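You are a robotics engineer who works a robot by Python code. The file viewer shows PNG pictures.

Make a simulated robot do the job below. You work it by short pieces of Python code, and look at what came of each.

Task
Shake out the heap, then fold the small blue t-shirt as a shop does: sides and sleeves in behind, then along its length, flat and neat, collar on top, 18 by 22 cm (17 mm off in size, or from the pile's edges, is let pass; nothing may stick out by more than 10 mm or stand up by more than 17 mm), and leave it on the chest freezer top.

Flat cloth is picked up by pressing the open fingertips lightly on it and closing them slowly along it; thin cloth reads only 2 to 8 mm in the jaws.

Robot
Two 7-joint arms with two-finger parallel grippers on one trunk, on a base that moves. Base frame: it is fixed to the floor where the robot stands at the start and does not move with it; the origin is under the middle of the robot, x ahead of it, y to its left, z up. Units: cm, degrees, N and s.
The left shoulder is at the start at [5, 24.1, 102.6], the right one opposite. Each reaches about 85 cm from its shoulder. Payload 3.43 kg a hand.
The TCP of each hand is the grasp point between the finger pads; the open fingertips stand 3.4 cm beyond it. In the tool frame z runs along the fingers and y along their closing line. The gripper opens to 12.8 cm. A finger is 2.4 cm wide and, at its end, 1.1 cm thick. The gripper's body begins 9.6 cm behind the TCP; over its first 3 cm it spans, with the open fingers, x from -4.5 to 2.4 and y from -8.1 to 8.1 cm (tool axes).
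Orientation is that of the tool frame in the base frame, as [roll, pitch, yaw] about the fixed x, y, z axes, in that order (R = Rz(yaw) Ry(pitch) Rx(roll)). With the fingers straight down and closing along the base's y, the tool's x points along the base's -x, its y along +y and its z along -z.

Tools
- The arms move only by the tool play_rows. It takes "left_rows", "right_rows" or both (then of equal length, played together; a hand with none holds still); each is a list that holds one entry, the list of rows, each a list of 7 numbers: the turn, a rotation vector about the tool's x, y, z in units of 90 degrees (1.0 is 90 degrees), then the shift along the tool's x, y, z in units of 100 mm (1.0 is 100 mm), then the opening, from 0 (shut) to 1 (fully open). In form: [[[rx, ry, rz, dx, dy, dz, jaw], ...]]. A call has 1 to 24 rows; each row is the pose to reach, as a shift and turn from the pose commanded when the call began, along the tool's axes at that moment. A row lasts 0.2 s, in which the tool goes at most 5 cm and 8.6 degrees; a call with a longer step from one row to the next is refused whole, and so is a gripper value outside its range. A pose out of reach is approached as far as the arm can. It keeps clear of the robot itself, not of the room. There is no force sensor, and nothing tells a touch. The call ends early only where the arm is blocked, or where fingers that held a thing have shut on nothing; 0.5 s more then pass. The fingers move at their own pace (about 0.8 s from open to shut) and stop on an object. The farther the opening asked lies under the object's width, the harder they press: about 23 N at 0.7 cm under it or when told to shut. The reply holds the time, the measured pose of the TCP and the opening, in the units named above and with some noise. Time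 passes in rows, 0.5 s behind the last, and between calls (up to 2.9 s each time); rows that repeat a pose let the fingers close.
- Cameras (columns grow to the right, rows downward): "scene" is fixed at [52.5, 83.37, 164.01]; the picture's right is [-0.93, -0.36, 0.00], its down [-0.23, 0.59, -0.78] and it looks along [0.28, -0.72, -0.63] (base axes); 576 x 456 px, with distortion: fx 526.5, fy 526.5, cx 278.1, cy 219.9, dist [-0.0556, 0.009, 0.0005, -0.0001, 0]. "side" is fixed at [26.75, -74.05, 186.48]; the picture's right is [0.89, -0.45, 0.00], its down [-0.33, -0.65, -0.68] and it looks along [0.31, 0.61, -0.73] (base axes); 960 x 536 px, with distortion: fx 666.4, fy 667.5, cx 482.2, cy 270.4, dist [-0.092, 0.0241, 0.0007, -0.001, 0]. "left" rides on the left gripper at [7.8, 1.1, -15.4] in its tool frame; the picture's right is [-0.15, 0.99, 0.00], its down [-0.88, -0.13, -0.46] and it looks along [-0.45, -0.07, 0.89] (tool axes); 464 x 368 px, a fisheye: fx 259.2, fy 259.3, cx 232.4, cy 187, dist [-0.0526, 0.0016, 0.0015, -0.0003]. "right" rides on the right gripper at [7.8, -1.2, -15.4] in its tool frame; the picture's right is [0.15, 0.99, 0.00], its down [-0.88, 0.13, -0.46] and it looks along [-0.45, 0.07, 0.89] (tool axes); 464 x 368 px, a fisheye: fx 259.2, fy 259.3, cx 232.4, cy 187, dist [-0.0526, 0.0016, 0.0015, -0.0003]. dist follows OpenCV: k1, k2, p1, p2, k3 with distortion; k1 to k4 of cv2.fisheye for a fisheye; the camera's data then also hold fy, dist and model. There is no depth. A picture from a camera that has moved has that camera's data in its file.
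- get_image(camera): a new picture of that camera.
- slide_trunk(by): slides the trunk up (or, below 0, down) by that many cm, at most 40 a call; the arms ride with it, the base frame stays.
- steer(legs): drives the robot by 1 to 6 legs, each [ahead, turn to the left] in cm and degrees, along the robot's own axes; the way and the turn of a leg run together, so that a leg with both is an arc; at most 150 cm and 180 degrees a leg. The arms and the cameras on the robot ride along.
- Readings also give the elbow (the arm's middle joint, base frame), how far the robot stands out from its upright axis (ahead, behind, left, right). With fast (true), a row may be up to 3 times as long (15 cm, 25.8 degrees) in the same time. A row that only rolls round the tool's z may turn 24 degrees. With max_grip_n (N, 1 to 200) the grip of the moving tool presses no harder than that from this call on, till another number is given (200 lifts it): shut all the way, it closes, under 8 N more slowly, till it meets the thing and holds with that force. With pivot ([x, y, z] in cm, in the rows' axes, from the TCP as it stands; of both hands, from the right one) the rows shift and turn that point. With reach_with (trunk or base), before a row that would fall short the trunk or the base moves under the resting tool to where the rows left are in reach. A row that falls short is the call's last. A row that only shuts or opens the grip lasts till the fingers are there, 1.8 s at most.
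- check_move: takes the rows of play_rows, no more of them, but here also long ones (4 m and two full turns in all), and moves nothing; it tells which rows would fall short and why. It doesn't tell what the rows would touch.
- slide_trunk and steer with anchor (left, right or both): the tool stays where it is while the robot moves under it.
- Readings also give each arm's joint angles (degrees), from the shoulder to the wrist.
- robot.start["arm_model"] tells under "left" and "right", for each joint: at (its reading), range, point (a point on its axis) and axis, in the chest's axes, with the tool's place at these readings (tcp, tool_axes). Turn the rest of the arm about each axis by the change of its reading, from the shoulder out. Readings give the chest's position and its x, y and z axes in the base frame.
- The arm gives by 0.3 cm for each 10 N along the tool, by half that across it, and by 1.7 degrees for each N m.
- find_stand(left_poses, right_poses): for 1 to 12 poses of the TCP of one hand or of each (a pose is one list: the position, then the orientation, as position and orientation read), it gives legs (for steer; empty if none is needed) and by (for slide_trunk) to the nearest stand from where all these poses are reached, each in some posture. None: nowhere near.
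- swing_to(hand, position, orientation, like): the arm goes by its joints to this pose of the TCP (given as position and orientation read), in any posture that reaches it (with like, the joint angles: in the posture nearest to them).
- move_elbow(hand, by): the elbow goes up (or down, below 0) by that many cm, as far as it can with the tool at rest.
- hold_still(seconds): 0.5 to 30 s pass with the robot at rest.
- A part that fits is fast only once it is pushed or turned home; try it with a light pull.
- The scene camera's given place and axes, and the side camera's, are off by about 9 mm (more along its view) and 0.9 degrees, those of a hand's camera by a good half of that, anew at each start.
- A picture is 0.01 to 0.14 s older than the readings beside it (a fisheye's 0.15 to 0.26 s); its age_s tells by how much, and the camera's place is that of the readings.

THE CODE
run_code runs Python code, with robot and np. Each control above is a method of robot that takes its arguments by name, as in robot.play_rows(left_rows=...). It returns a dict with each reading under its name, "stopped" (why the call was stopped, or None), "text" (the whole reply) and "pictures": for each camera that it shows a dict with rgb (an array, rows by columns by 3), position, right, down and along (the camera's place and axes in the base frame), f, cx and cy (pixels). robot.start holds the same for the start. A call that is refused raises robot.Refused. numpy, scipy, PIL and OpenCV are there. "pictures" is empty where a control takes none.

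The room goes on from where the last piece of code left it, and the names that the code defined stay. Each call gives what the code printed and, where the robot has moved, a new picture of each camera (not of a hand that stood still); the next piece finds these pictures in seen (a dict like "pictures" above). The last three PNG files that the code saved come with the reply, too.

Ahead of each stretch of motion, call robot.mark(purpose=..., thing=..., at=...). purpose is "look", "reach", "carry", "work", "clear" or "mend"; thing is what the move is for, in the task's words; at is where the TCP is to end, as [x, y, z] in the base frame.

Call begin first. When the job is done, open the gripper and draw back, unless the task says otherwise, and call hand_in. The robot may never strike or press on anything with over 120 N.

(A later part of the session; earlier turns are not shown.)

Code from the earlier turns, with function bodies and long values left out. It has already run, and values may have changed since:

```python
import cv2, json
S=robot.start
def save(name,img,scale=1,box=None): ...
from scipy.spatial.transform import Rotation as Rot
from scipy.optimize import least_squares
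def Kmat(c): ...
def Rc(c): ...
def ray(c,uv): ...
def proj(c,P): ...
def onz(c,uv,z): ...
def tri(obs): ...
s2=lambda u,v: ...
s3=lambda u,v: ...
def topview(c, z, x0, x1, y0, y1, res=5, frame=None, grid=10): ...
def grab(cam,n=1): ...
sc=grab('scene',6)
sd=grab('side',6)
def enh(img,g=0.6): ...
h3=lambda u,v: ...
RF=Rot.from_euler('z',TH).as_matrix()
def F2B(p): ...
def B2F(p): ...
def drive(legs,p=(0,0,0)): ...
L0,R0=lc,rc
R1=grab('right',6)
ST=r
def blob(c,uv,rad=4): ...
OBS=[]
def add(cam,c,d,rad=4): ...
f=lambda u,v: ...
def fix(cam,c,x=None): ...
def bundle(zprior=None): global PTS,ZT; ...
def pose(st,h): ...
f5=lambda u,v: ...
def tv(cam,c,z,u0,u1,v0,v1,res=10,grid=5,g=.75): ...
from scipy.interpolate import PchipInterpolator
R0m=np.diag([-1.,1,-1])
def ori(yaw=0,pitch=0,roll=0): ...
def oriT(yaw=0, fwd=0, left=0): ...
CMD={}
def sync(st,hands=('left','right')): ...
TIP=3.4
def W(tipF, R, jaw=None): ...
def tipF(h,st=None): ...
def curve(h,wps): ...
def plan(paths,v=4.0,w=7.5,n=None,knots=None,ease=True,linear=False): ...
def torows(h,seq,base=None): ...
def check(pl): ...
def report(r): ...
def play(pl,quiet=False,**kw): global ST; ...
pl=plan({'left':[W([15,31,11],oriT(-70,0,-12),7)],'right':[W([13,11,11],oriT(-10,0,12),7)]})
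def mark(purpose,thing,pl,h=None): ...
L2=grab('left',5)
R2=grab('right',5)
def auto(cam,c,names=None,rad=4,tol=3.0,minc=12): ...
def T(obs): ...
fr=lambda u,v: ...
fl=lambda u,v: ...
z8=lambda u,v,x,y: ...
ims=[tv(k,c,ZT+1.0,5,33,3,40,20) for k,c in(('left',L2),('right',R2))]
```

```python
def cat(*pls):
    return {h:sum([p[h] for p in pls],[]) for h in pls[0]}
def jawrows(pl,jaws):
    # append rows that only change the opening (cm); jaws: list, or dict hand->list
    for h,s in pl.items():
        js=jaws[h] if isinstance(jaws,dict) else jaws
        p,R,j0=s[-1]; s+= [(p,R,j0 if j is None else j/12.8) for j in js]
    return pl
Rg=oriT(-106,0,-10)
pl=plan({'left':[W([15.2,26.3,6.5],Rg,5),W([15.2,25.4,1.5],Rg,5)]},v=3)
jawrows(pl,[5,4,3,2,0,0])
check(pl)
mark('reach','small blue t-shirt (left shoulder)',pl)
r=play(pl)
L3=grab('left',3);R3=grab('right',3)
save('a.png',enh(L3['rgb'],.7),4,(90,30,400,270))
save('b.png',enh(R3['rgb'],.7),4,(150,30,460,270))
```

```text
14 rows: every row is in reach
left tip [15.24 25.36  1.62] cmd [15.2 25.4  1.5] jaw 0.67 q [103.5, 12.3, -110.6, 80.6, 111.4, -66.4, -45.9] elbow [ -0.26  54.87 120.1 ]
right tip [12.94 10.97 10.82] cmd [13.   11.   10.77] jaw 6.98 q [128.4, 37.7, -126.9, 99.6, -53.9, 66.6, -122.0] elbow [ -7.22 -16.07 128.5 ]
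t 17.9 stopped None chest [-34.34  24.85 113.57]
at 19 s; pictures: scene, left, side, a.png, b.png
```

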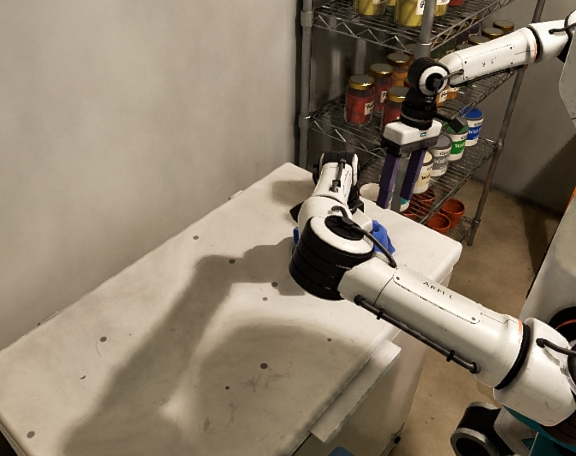

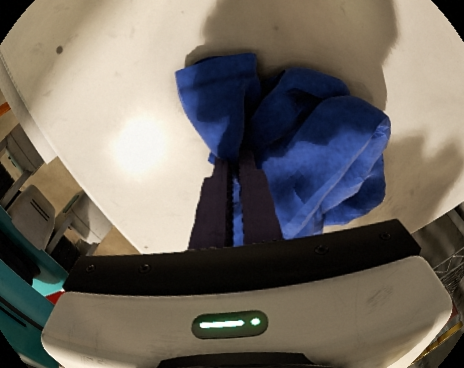

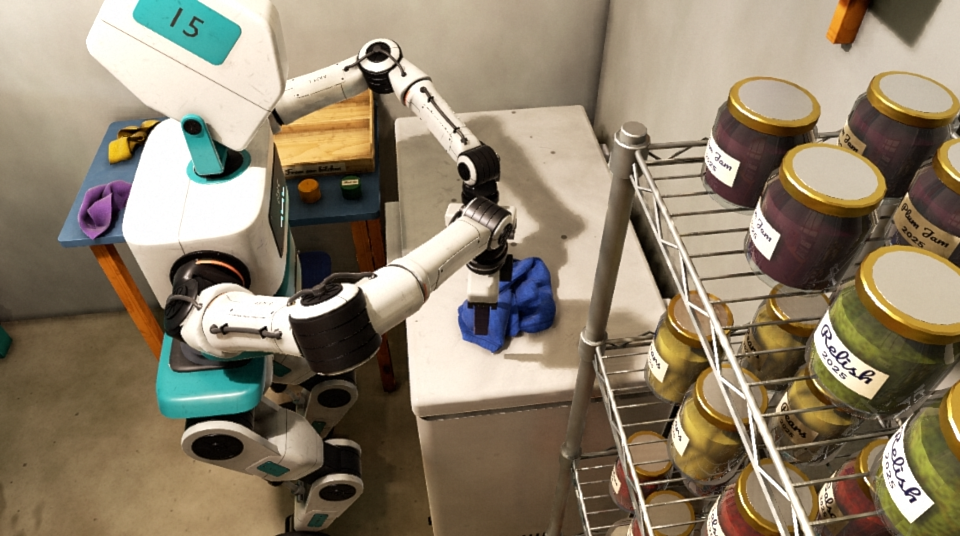

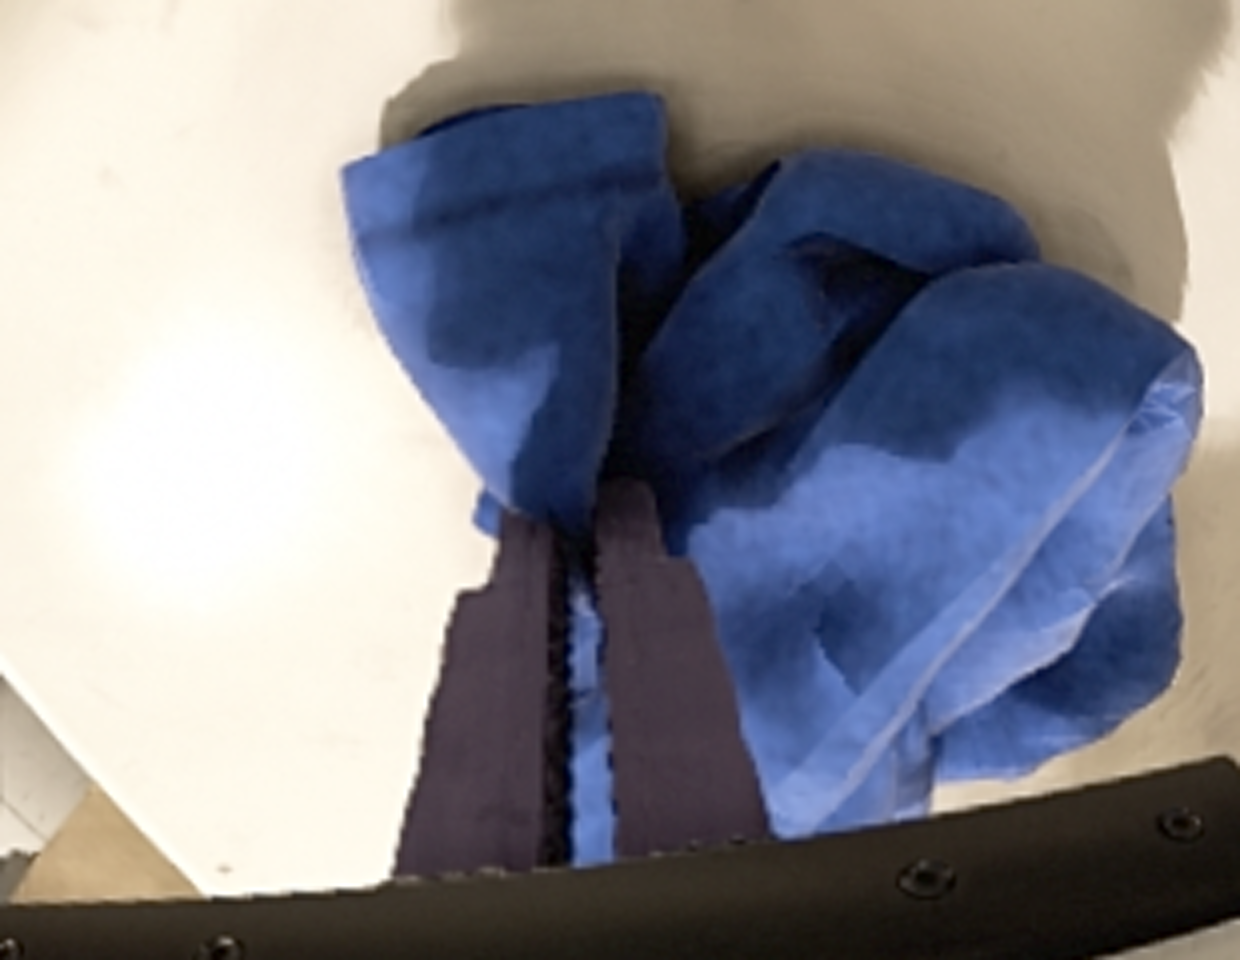

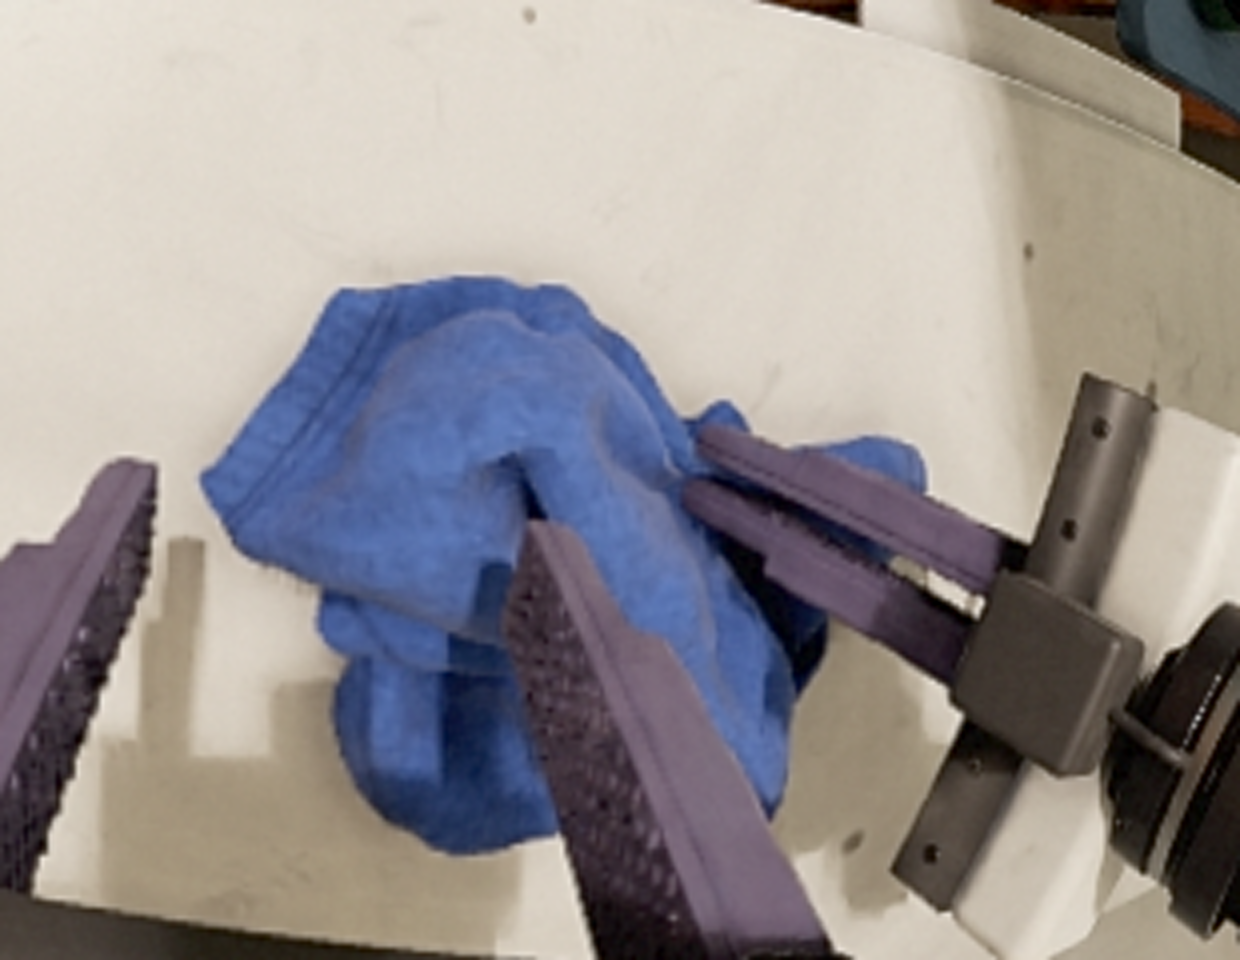

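```python
pl=plan({'left':[W([16,27,14],oriT(-102,12,-10),0),W([24,35,55],oriT(-90,58,-10))]},v=4)
check(pl)
mark('work','shake out the small blue t-shirt',pl)
r=play(pl)
```

```text
15 rows: every row is in reach
left tip [23.89 34.99 55.04] cmd [24. 35. 55.] jaw 0.52 q [147.9, 21.9, -99.2, 70.8, 99.8, -73.6, -39.4] elbow [-14.55  59.42 138.4 ]
right tip [12.96 10.97 10.8 ] cmd [13.   11.   10.77] jaw 6.98 q [128.5, 37.7, -126.8, 99.6, -53.9, 66.7, -122.0] elbow [ -7.22 -16.07 128.5 ]
t 22.0 stopped None chest [-34.31  24.85 113.54]
at 22 s; pictures: scene, left, side
```

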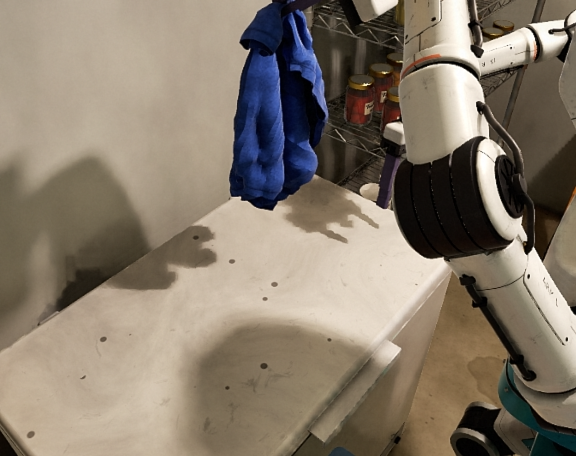

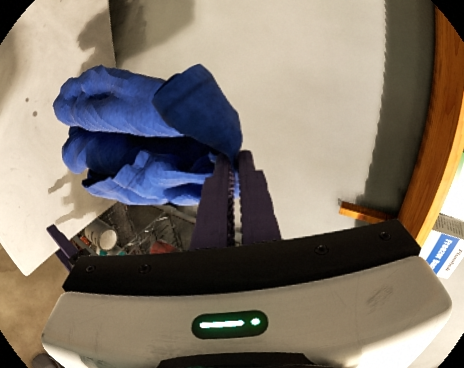

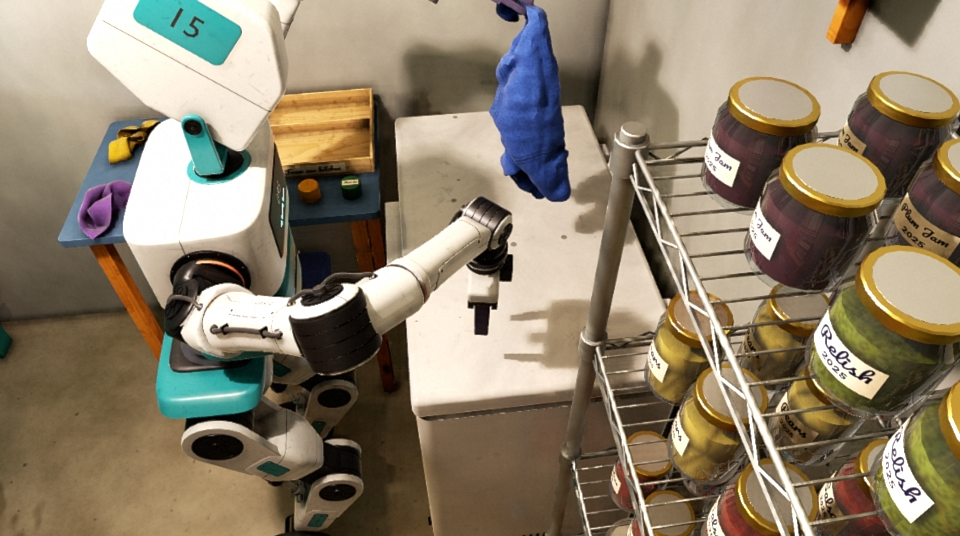

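```python
sc4=grab('scene',6);sd4=grab('side',6);L4=grab('left',6);R4=grab('right',2)
a=cv2.resize(enh(sc4['rgb'],.6)[0:220,215:345],None,fx=5,fy=5,interpolation=cv2.INTER_CUBIC)
b=cv2.resize(enh(sd4['rgb'],.6)[0:220,470:600],None,fx=5,fy=5,interpolation=cv2.INTER_CUBIC)
save('a.png',np.hstack([a,b]))
save('b.png',enh(L4['rgb'],.55),6,(40,50,270,220))
save('c.png',R4['rgb'],2)
print(T([('scene',sc4,(268,209)),('side',sd4,(562,200))]))
```

```text
(array([30.73, 32.68, 14.35]), [1.72, 1.72])
at 25 s; pictures: a.png, b.png, c.png
```

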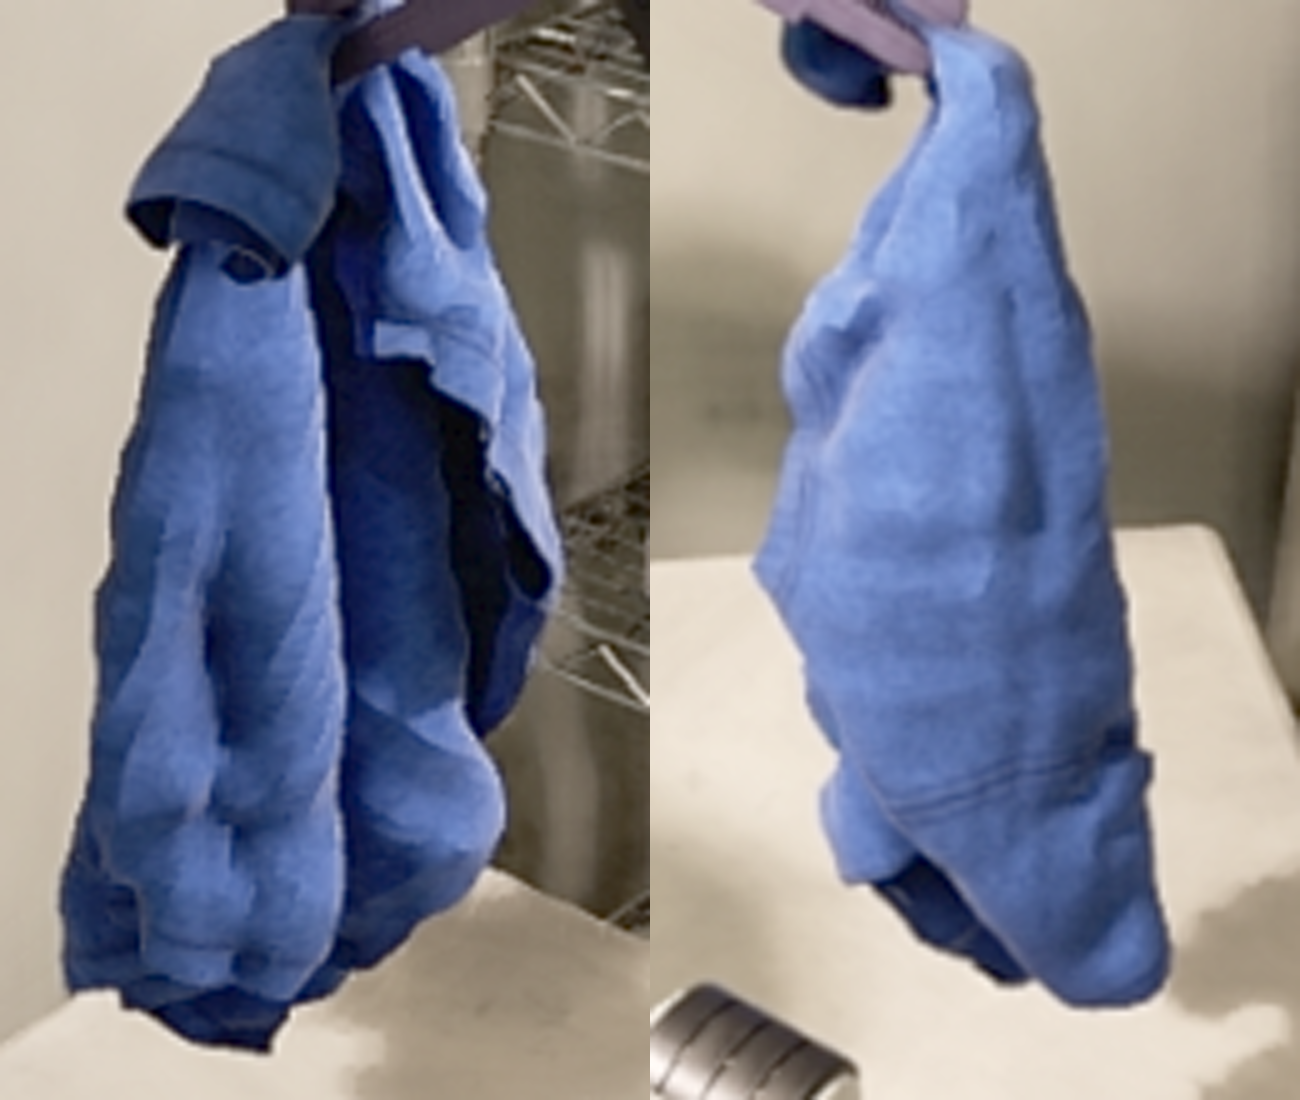

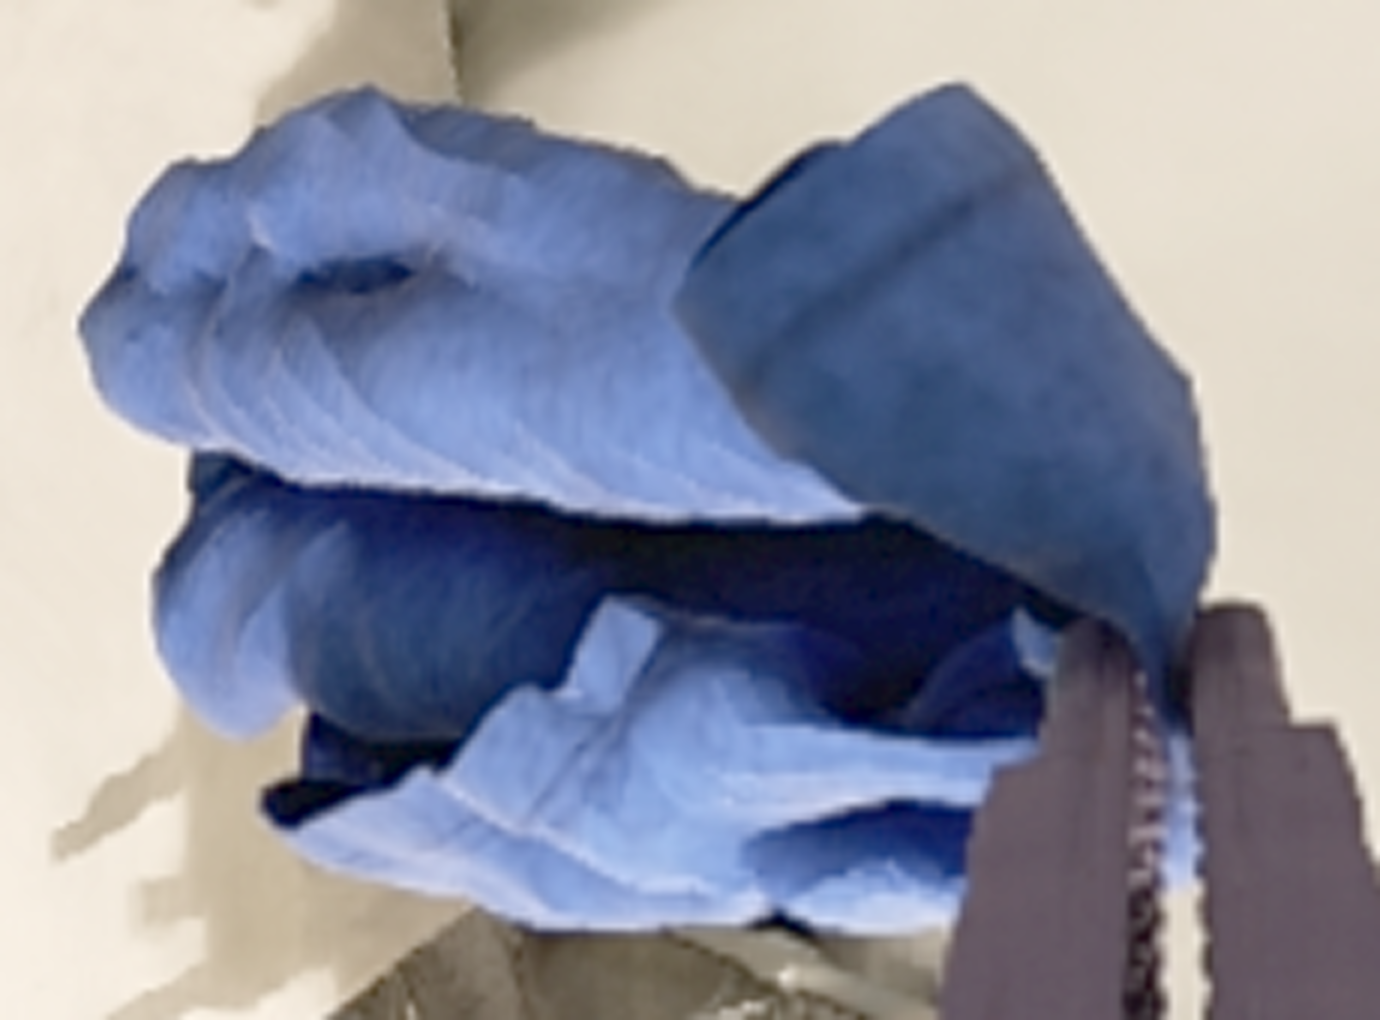

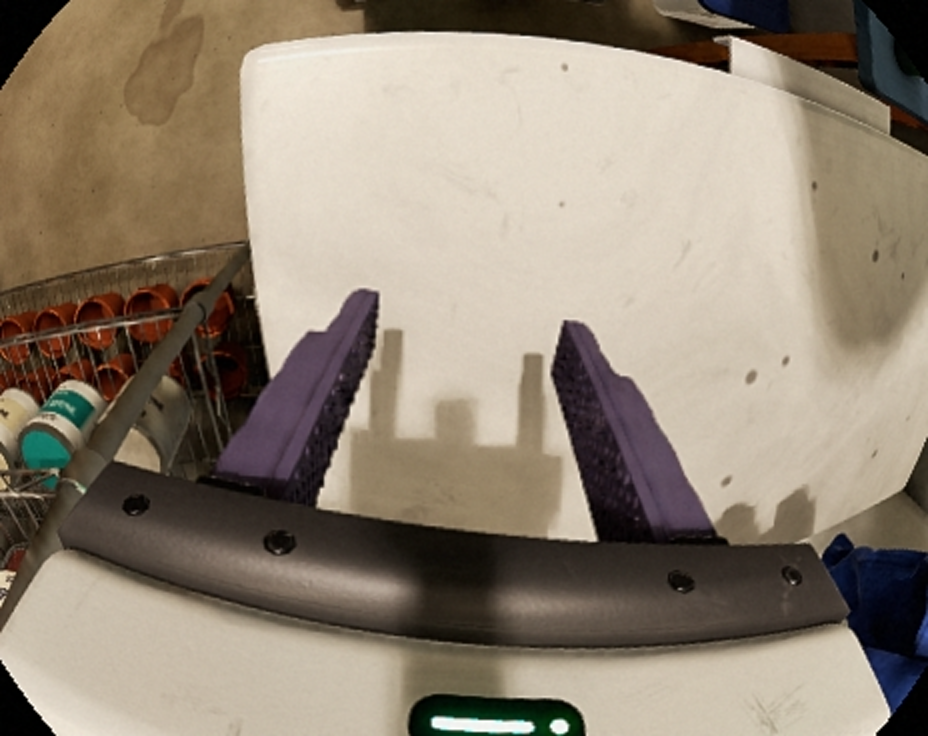

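```python
fa=lambda u,v:((u+.5)/5-.5+215,(v+.5)/5-.5)
fb=lambda u,v:((u-650+.5)/5-.5+470,(v+.5)/5-.5)
fc=lambda u,v:((u+.5)/6-.5+40,(v+.5)/6-.5+50)
print('neck R',*T([('scene',sc4,fa(556,585)),('side',sd4,fb(755,570)),('left',L4,fc(263,800))]))
print('neck L',*T([('scene',sc4,fa(373,355)),('left',L4,fc(610,598))]))
print('sleeve end',*T([('side',sd4,fb(1110,1003)),('right',R4,(420,268))]))
print('bulge',*T([('scene',sc4,fa(505,810)),('side',sd4,fb(822,800)),('left',L4,fc(230,735))]))
# epipolar line of the shoulder tip in the scene and left pictures
c=fix('side',sd4); d=ray(c,[fb(890,812)])[0]
for z in (20,22,24,26,28,30):
    P=c['position']+d*((ZT+z-c['position'][2])/d[2])
    us=proj(fix('scene',sc4),[P])[0]; ul=proj(fix('left',L4),[P])[0]
    print(z,B2F(P)[:2],(us-[215,0])*5,(ul-[40,50])*6,proj(fix('right',R4),[P])[0]*2)
AM=S['arm_model']
def fk(h,q):
    m=AM[h]; R=np.eye(3); t=np.zeros(3); pts=[]
    for i in range(7):
        a=np.array(m['axis'][i]);a=a/np.linalg.norm(a);p=np.array(m['point'][i]); pts.append(R@p+t)
        Ri=Rot.from_rotvec(a*np.radians(q[i]-m['at'][i])).as_matrix(); t=R@(p-Ri@p)+t; R=R@Ri
    return R@np.array(m['tcp'])+t, R@np.array(m['tool_axes']).T, np.array(pts)
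def chest(st=None):
    st=st or ST; return np.array(st['chest position'],float),np.array(st['chest axes'],float).T
def ik(h,p,R,q0,ch=None,wq=0.02):
    c,Rc_=ch or chest(); pl_=Rc_.T@(p-c); Rl=Rc_.T@R; rg=np.array(AM[h]['range'])
    def f(q):
        a,b,_=fk(h,q); return np.r_[a-pl_,np.degrees(Rot.from_matrix(b.T@Rl).as_rotvec())*.5,wq*(q-q0)]
    s=least_squares(f,np.clip(q0,rg[:,0]+1.01,rg[:,1]-1.01),bounds=(rg[:,0]+1,rg[:,1]-1),max_nfev=40)
    return s.x,np.linalg.norm(s.fun[:6])
def simul(pl,ch=None,q0=None,every=3):
    out={}
    for h,seq in pl.items():
        q=np.array(q0[h] if q0 else ST[h+'_joint angles'],float); out[h]=[]
        for i,(p,R,j) in enumerate(seq):
            q,e=ik(h,p,R,q,ch); c,Rc_=ch or chest(); pts=B2F(fk(h,q)[2]@Rc_.T+c); out[h].append((q,e,pts))
            if every and (i%every==0 or i==len(seq)-1): print(h,i,np.round(q),'err %.1f'%e,'elb',np.round(pts[3]),'wr',np.round(pts[5]))
    return out
c,Rc_=chest()
for h in('left','right'):
    a,b,pts=fk(h,ST[h+'_joint angles']); print(Rc_@a+c,ST[h+'_position'],Rc_@pts[3]+c,ST[h+'_elbow'])
```

```text
neck R [17.55 31.73 37.58] [0.29, 0.1, 0.28]
neck L [21.72 35.69 45.71] [0.08, 0.08]
sleeve end [32.24 38.67 12.68] [2.22, 2.22]
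bulge [20.   30.15 28.27] [0.72, 0.35, 0.73]
20 [24.4  40.16] [ 223.94 1060.98] [122.7  297.51] [922.93 516.13]
22 [23.87 37.62] [280.89 988.07] [151.84 384.6 ] [928.05 539.59]
24 [23.35 35.08] [337.86 915.15] [185.61 477.7 ] [933.17 567.04]
26 [22.82 32.54] [394.84 842.26] [224.36 576.47] [938.   599.34]
28 [22.3 30. ] [451.79 769.42] [268.37 680.31] [942.02 637.54]
30 [21.77 27.46] [508.69 696.66] [317.68 788.3 ] [944.36 682.83]
[ 76.2   13.48 141.62] [76.23, 13.5, 141.61] [ 50.52  47.75 138.36] [50.5, 47.8, 138.4]
[60.31 -7.66 98.98] [60.3, -7.65, 98.93] [ 32.61 -25.9  128.48] [32.6, -25.9, 128.5]
at 25 s; pictures: none, as the robot has not moved
```

```python
print('bulge',*T([('scene',sc4,fa(505,810)),('left',L4,fc(230,738))]))
pl=plan({'left':[W([34,25,49],oriT(-90,58,-10))],'right':[W([19,16,24],ori(12,78,0),5)]},v=3)
simul(pl);check(pl)
```

```text
bulge [21.18 28.41 26.04] [0.05, 0.05]
left 0 [ 147.   21. -100.   70.   99.  -73.  -39.] err 0.0 elb [-14.  59. 138.] wr [  2.  38. 153.]
left 3 [ 144.   16. -101.   66.   98.  -70.  -38.] err 0.0 elb [-12.  56. 138.] wr [  4.  36. 152.]
left 6 [ 141.   11. -101.   61.   97.  -68.  -38.] err 0.0 elb [-11.  54. 137.] wr [  7.  33. 150.]
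left 9 [ 137.    5. -102.   53.   96.  -66.  -39.] err 0.0 elb [ -9.  50. 136.] wr [ 10.  30. 149.]
left 11 [ 135.    1. -102.   48.   96.  -65.  -40.] err 0.0 elb [ -8.  48. 135.] wr [ 11.  29. 148.]
right 0 [ 130.   38. -127.  102.  -56.   65. -120.] err 0.0 elb [ -8. -16. 129.] wr [ 12.   6. 123.]
right 3 [ 141.   39. -130.  118.  -78.   53. -104.] err 0.0 elb [-11. -17. 132.] wr [  4.   8. 124.]
right 6 [ 145.   39. -130.  132. -111.   52.  -79.] err 0.0 elb [-12. -17. 133.] wr [ -3.   9. 122.]
right 9 [ 138.   37. -130.  141. -145.   66.  -61.] err 0.0 elb [-10. -16. 132.] wr [ -6.  10. 117.]
right 11 [ 134.   34. -132.  142. -161.   75.  -57.] err 0.0 elb [ -8. -15. 131.] wr [ -7.  11. 114.]
12 rows: every row is in reach
at 25 s; pictures: scene, side
```

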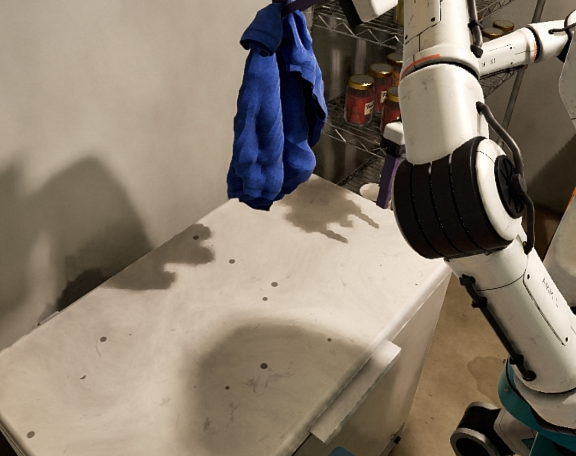

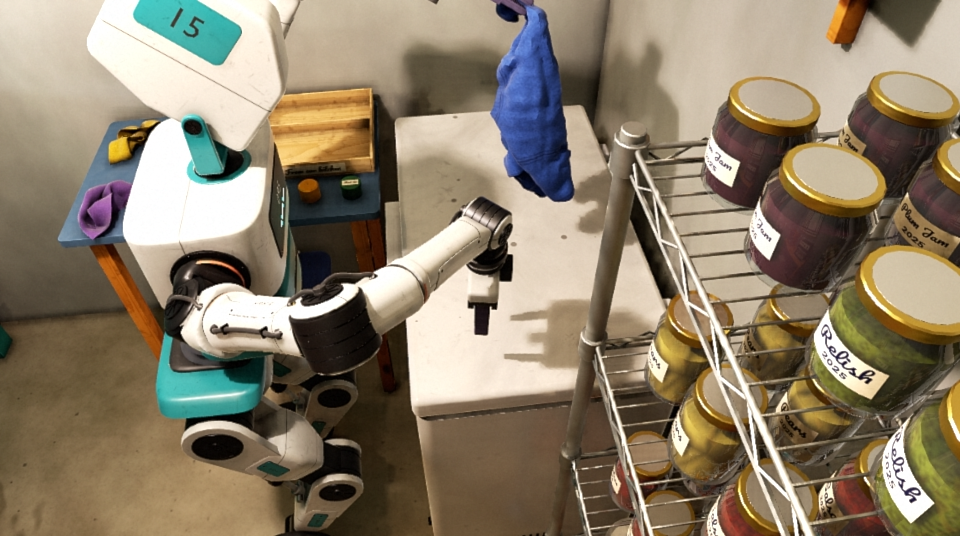

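```python
pl=plan({'left':[W([34,31,50],oriT(-90,58,-10))],'right':[W([21,20,28],ori(18,68,0),5)]},v=3)
simul(pl,every=20);check(pl)
mark('reach','small blue t-shirt (other shoulder)',pl,'right')
r=play(pl)
```

```text
left 0 [ 147.   21. -100.   70.   99.  -73.  -39.] err 0.0 elb [-14.  59. 138.] wr [  2.  39. 153.]
left 10 [ 136.   10. -102.   54.   96.  -65.  -43.] err 0.0 elb [ -9.  53. 136.] wr [ 11.  35. 149.]
right 0 [ 130.   38. -127.  101.  -56.   65. -121.] err 0.0 elb [ -8. -16. 129.] wr [ 12.   6. 123.]
right 10 [ 143.   34. -125.  130. -135.   53.  -76.] err 0.0 elb [-11. -14. 134.] wr [ -3.  12. 123.]
11 rows: every row is in reach
left tip [33.93 30.97 49.98] cmd [34. 31. 50.] jaw 0.52 q [135.8, 10.5, -100.9, 55.2, 94.7, -64.9, -43.0] elbow [ -8.5   53.59 135.5 ]
right tip [20.96 20.01 28.09] cmd [21. 20. 28.] jaw 5.09 q [140.0, 35.3, -121.8, 129.6, -134.5, 55.7, -78.1] elbow [-10.24 -15.   133.1 ]
t 27.5 stopped None chest [-34.32  24.85 113.66]
at 28 s; pictures: scene, right, left, side
```

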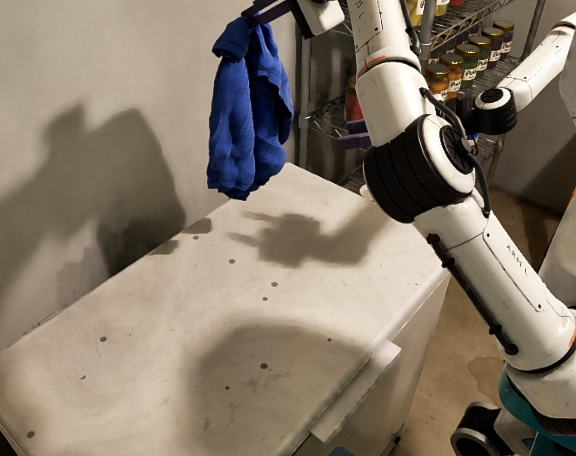

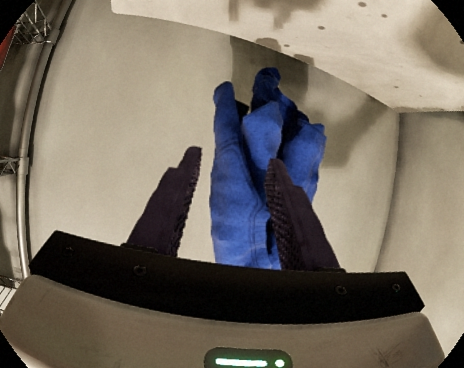

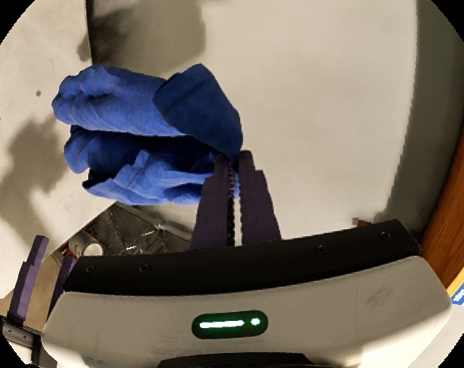

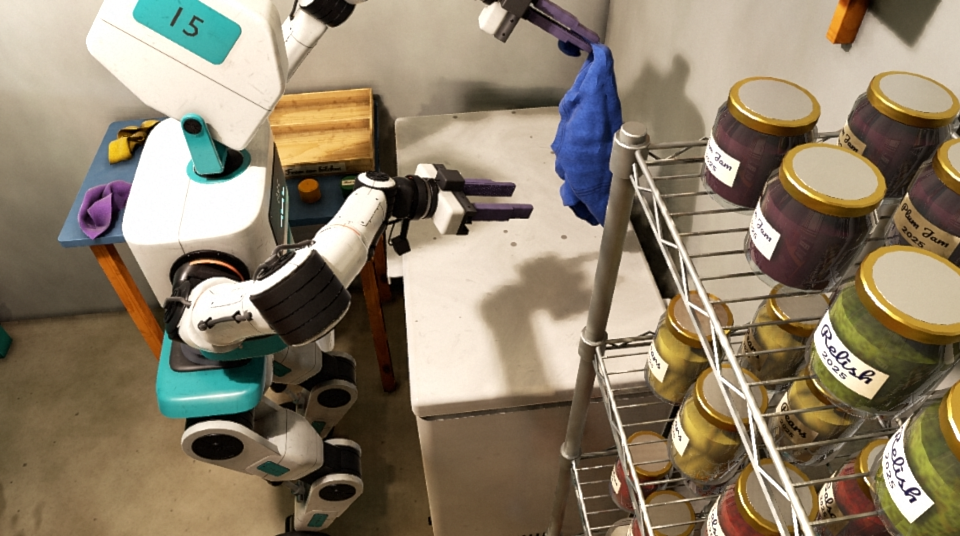

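```python
R5=grab('right',4);sd5=grab('side',4);sc5=grab('scene',3);L5=grab('left',3)
save('a.png',enh(R5['rgb'],.55)[::-1,::-1],5,(464-340,368-280,464-170,368-55))
save('b.png',enh(sd5['rgb'],.6),6,(520,30,640,235))
save('c.png',enh(sc5['rgb'],.55),6,(195,10,315,205))
```

```text
at 30 s; pictures: a.png, b.png, c.png
```

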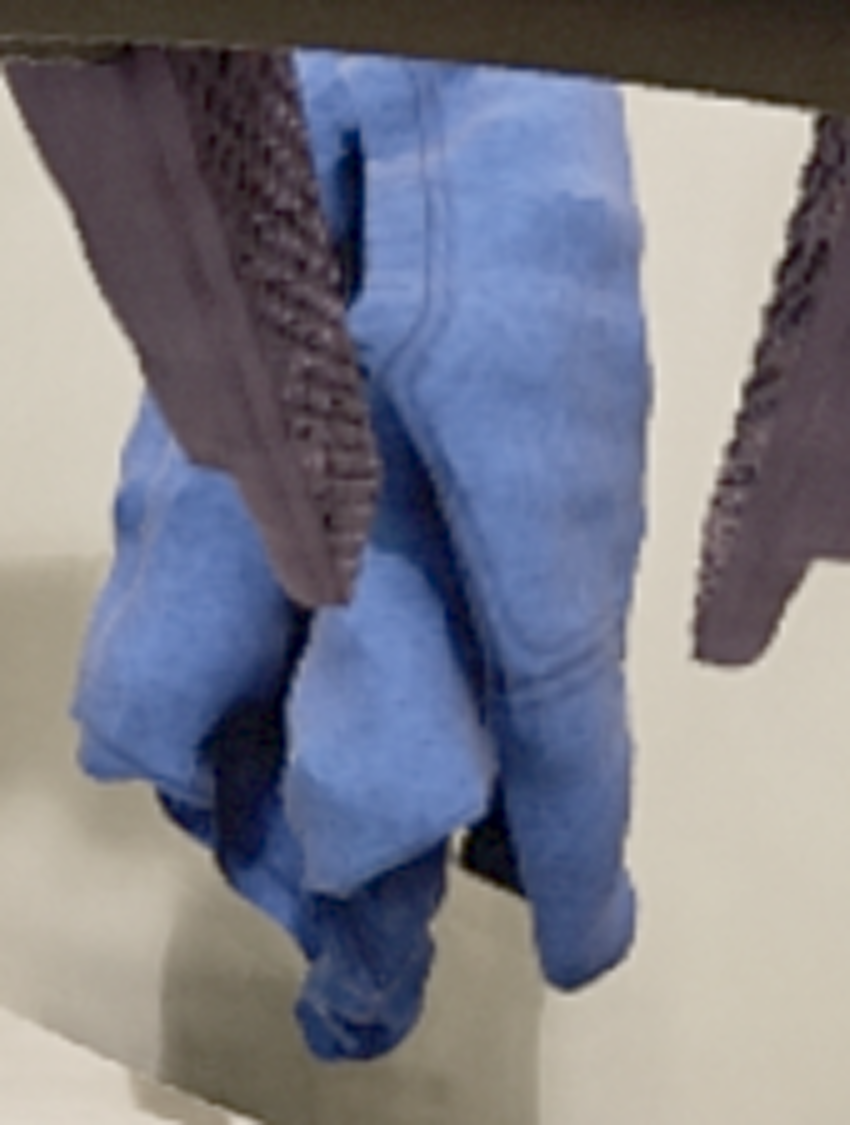

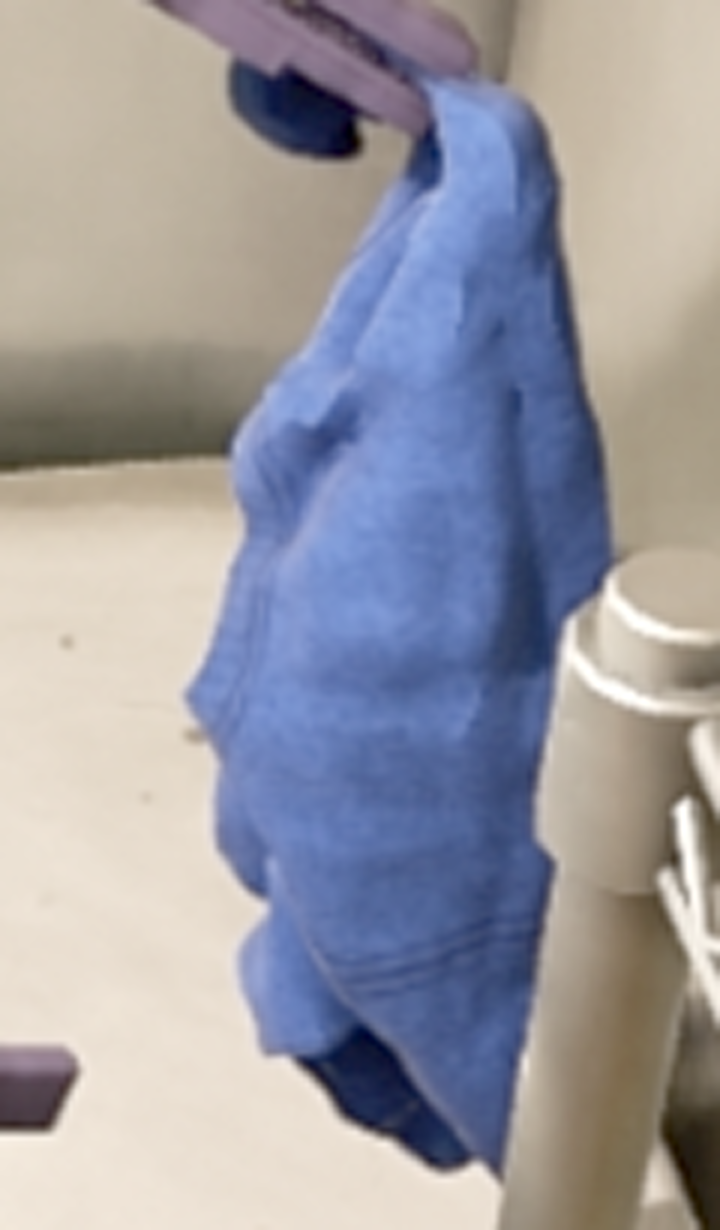

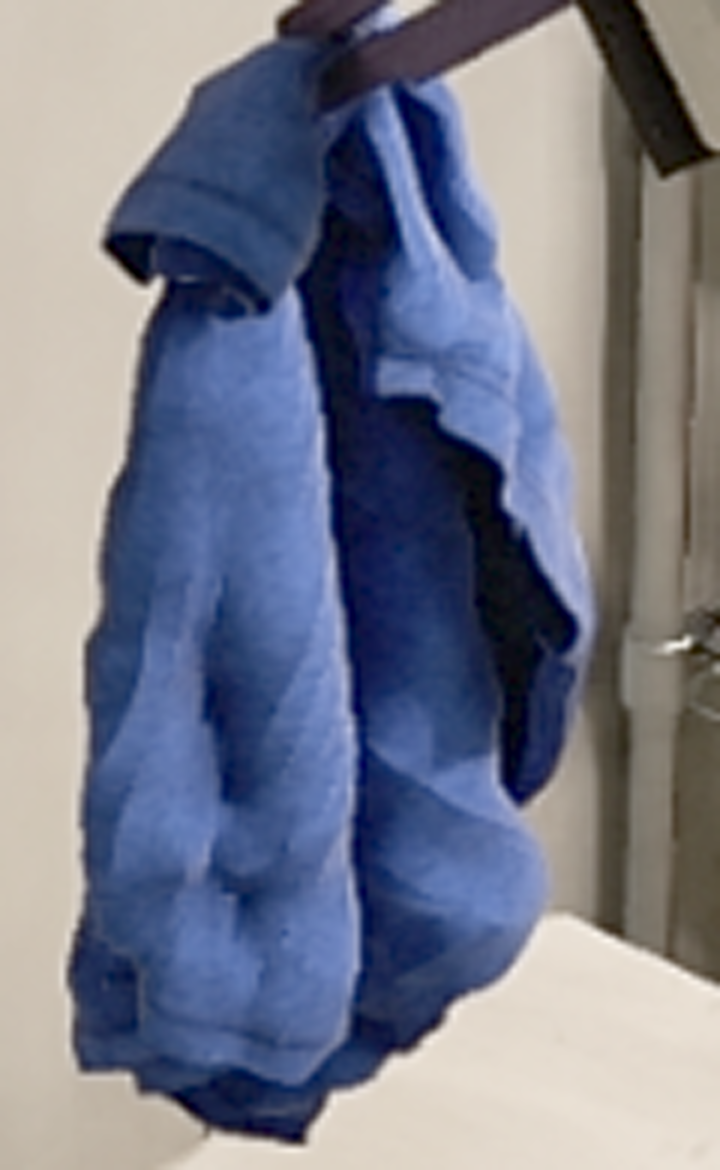

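```python
fr=lambda u,v:(463-((u+.5)/5-.5+124),367-((v+.5)/5-.5+88))
fb=lambda u,v:((u+.5)/6-.5+520,(v+.5)/6-.5+30)
fa=lambda u,v:((u+.5)/6-.5+195,(v+.5)/6-.5+10)
print('shoulder tip',*T([('right',R5,fr(505,697)),('side',sd5,fb(335,985))]))
print('neck',*T([('right',R5,fr(358,320)),('side',sd5,fb(188,697)),('scene',sc5,fa(580,655))]))
print('neck seam',*T([('right',R5,fr(385,372)),('side',sd5,fb(225,760))]))
print('bulge low',*T([('right',R5,fr(330,893)),('side',sd5,fb(268,1052))]))
print('bulge right',*T([('right',R5,fr(492,780)),('scene',sc5,fa(547,880))]))
print('hem low',*T([('right',R5,fr(345,1060)),('scene',sc5,fa(300,1140))]))
def epi(cam,c,uv,others,ds):
    cf=fix(cam,c); d=ray(cf,[uv])[0]
    for s in ds:
        P=cf['position']+d*s; print(s,B2F(P)-[0,0,ZT],[inv(proj(fix(k,cc),[P])[0]) for k,cc,inv in others])
oth=[('side',sd5,lambda q:np.round((q-[520,30])*6)),('scene',sc5,lambda q:np.round((q-[195,10])*6)),('left',L5,lambda q:np.round((q-[40,50])*6))]
for nm,uv in (('bulge right',(492,780)),('ridge mid',(455,530)),('tip',(505,697))):
    print(nm); epi('right',R5,fr(*uv),oth,[26,28,30,32,34,36])
save('a.png',enh(L5['rgb'],.55),6,(40,50,270,220))
```

```text
shoulder tip [31.77 24.17 24.59] [0.2, 0.2]
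neck [27.44 27.66 32.65] [0.31, 0.13, 0.38]
neck seam [28.27 26.67 31.6 ] [0.44, 0.44]
bulge low [31.11 27.93 18.73] [0.17, 0.17]
bulge right [31.12 24.51 22.07] [0.74, 0.74]
hem low [37.58 30.38 10.97] [0.26, 0.26]
bulge right
26 [26.17 22.15 23.63] [array([ 158., 1063.]), array([710., 836.]), array([150., 936.])]
28 [28.01 22.87 23.3 ] [array([ 213., 1049.]), array([651., 835.]), array([185., 871.])]
30 [29.85 23.59 22.97] [array([ 267., 1036.]), array([593., 833.]), array([222., 808.])]
32 [31.68 24.31 22.64] [array([ 321., 1023.]), array([536., 832.]), array([259., 747.])]
34 [33.52 25.03 22.31] [array([ 373., 1010.]), array([479., 831.]), array([295., 688.])]
36 [35.36 25.75 21.98] [array([425., 998.]), array([424., 830.]), array([332., 631.])]
ridge mid
26 [25.93 23.63 28.48] [array([150., 903.]), array([694., 725.]), array([195., 957.])]
28 [27.75 24.46 28.53] [array([206., 878.]), array([631., 716.]), array([239., 885.])]
30 [29.57 25.29 28.57] [array([261., 853.]), array([569., 706.]), array([285., 813.])]
32 [31.38 26.12 28.61] [array([315., 829.]), array([508., 697.]), array([332., 743.])]
34 [33.2  26.96 28.65] [array([369., 805.]), array([447., 688.]), array([379., 674.])]
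36 [35.02 27.79 28.7 ] [array([421., 781.]), array([386., 679.]), array([428., 608.])]
tip
26 [26.39 22.22 25.31] [array([ 169., 1017.]), array([705., 790.]), array([180., 950.])]
28 [28.24 22.95 25.11] [array([ 225., 1000.]), array([645., 785.]), array([219., 884.])]
30 [30.1  23.67 24.91] [array([281., 984.]), array([586., 781.]), array([259., 819.])]
32 [31.95 24.39 24.71] [array([335., 968.]), array([528., 776.]), array([299., 756.])]
34 [33.8  25.12 24.51] [array([389., 952.]), array([471., 772.]), array([340., 695.])]
36 [35.65 25.84 24.31] [array([442., 936.]), array([414., 768.]), array([380., 636.])]
at 30 s; pictures: a.png
```

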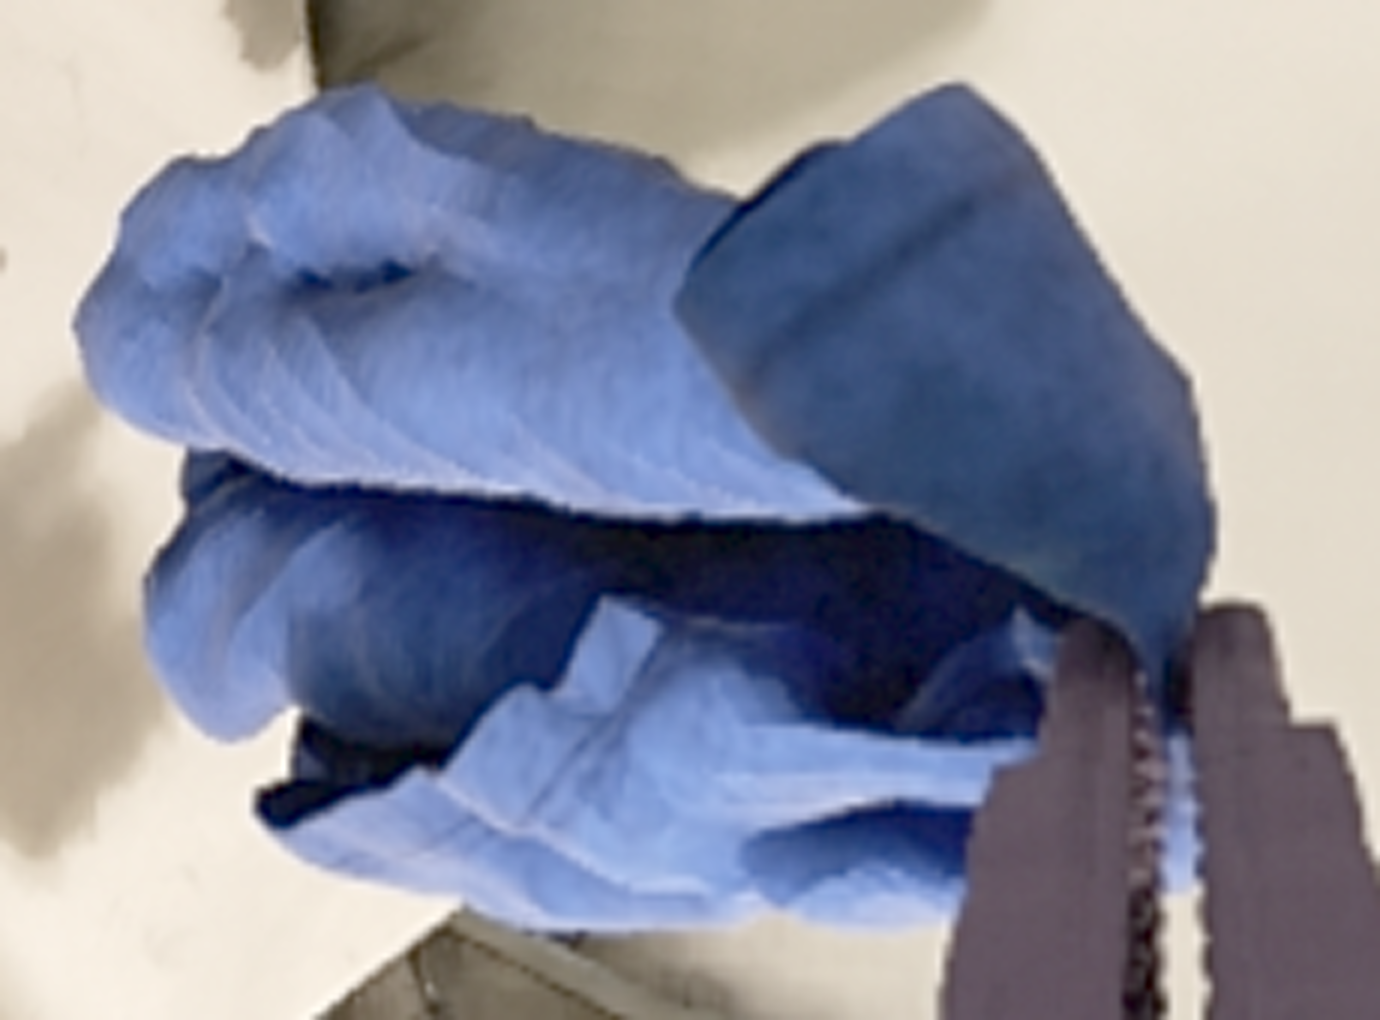

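```python
Rg=ori(6,74,0)
pl=plan({'right':[W([27.3,23.2,28.2],Rg,4.2),W([32.5,23.9,26.7],Rg,4.2)]},v=2.5)
simul(pl,every=20);check(pl)
mark('reach','small blue t-shirt (other shoulder)',pl,'right')
r=play(pl)
R6=grab('right',3);sd6=grab('side',3);sc6=grab('scene',3);L6=grab('left',3)
save('a.png',enh(R6['rgb'],.55)[::-1,::-1],5,(464-360,368-280,464-150,368-55))
save('b.png',np.hstack([enh(sd6['rgb'],.6)[100:235,520:640],enh(sc6['rgb'],.55)[70:205,230:350]]),6)
save('c.png',enh(L6['rgb'],.55),6,(40,50,270,240))
```

```text
right 0 [ 138.   32. -121.  128. -136.   59.  -75.] err 0.0 elb [ -9. -13. 133.] wr [ -2.  14. 122.]
right 6 [ 127.   15. -123.  103. -142.   62.  -69.] err 0.0 elb [ -3.  -5. 131.] wr [  7.  21. 119.]
7 rows: every row is in reach
left tip [33.92 30.98 50.  ] cmd [34. 31. 50.] jaw 0.52 q [135.8, 10.4, -100.8, 55.0, 94.8, -65.0, -43.2] elbow [ -8.46  53.49 135.4 ]
right tip [32.44 23.89 26.77] cmd [32.5 23.9 26.7] jaw 4.19 q [126.6, 14.9, -122.6, 103.6, -142.0, 62.4, -69.2] elbow [ -3.26  -4.63 130.8 ]
t 31.4 stopped None chest [-34.32  24.85 113.58]
at 32 s; pictures: scene, right, side, a.png, b.png, c.png
```

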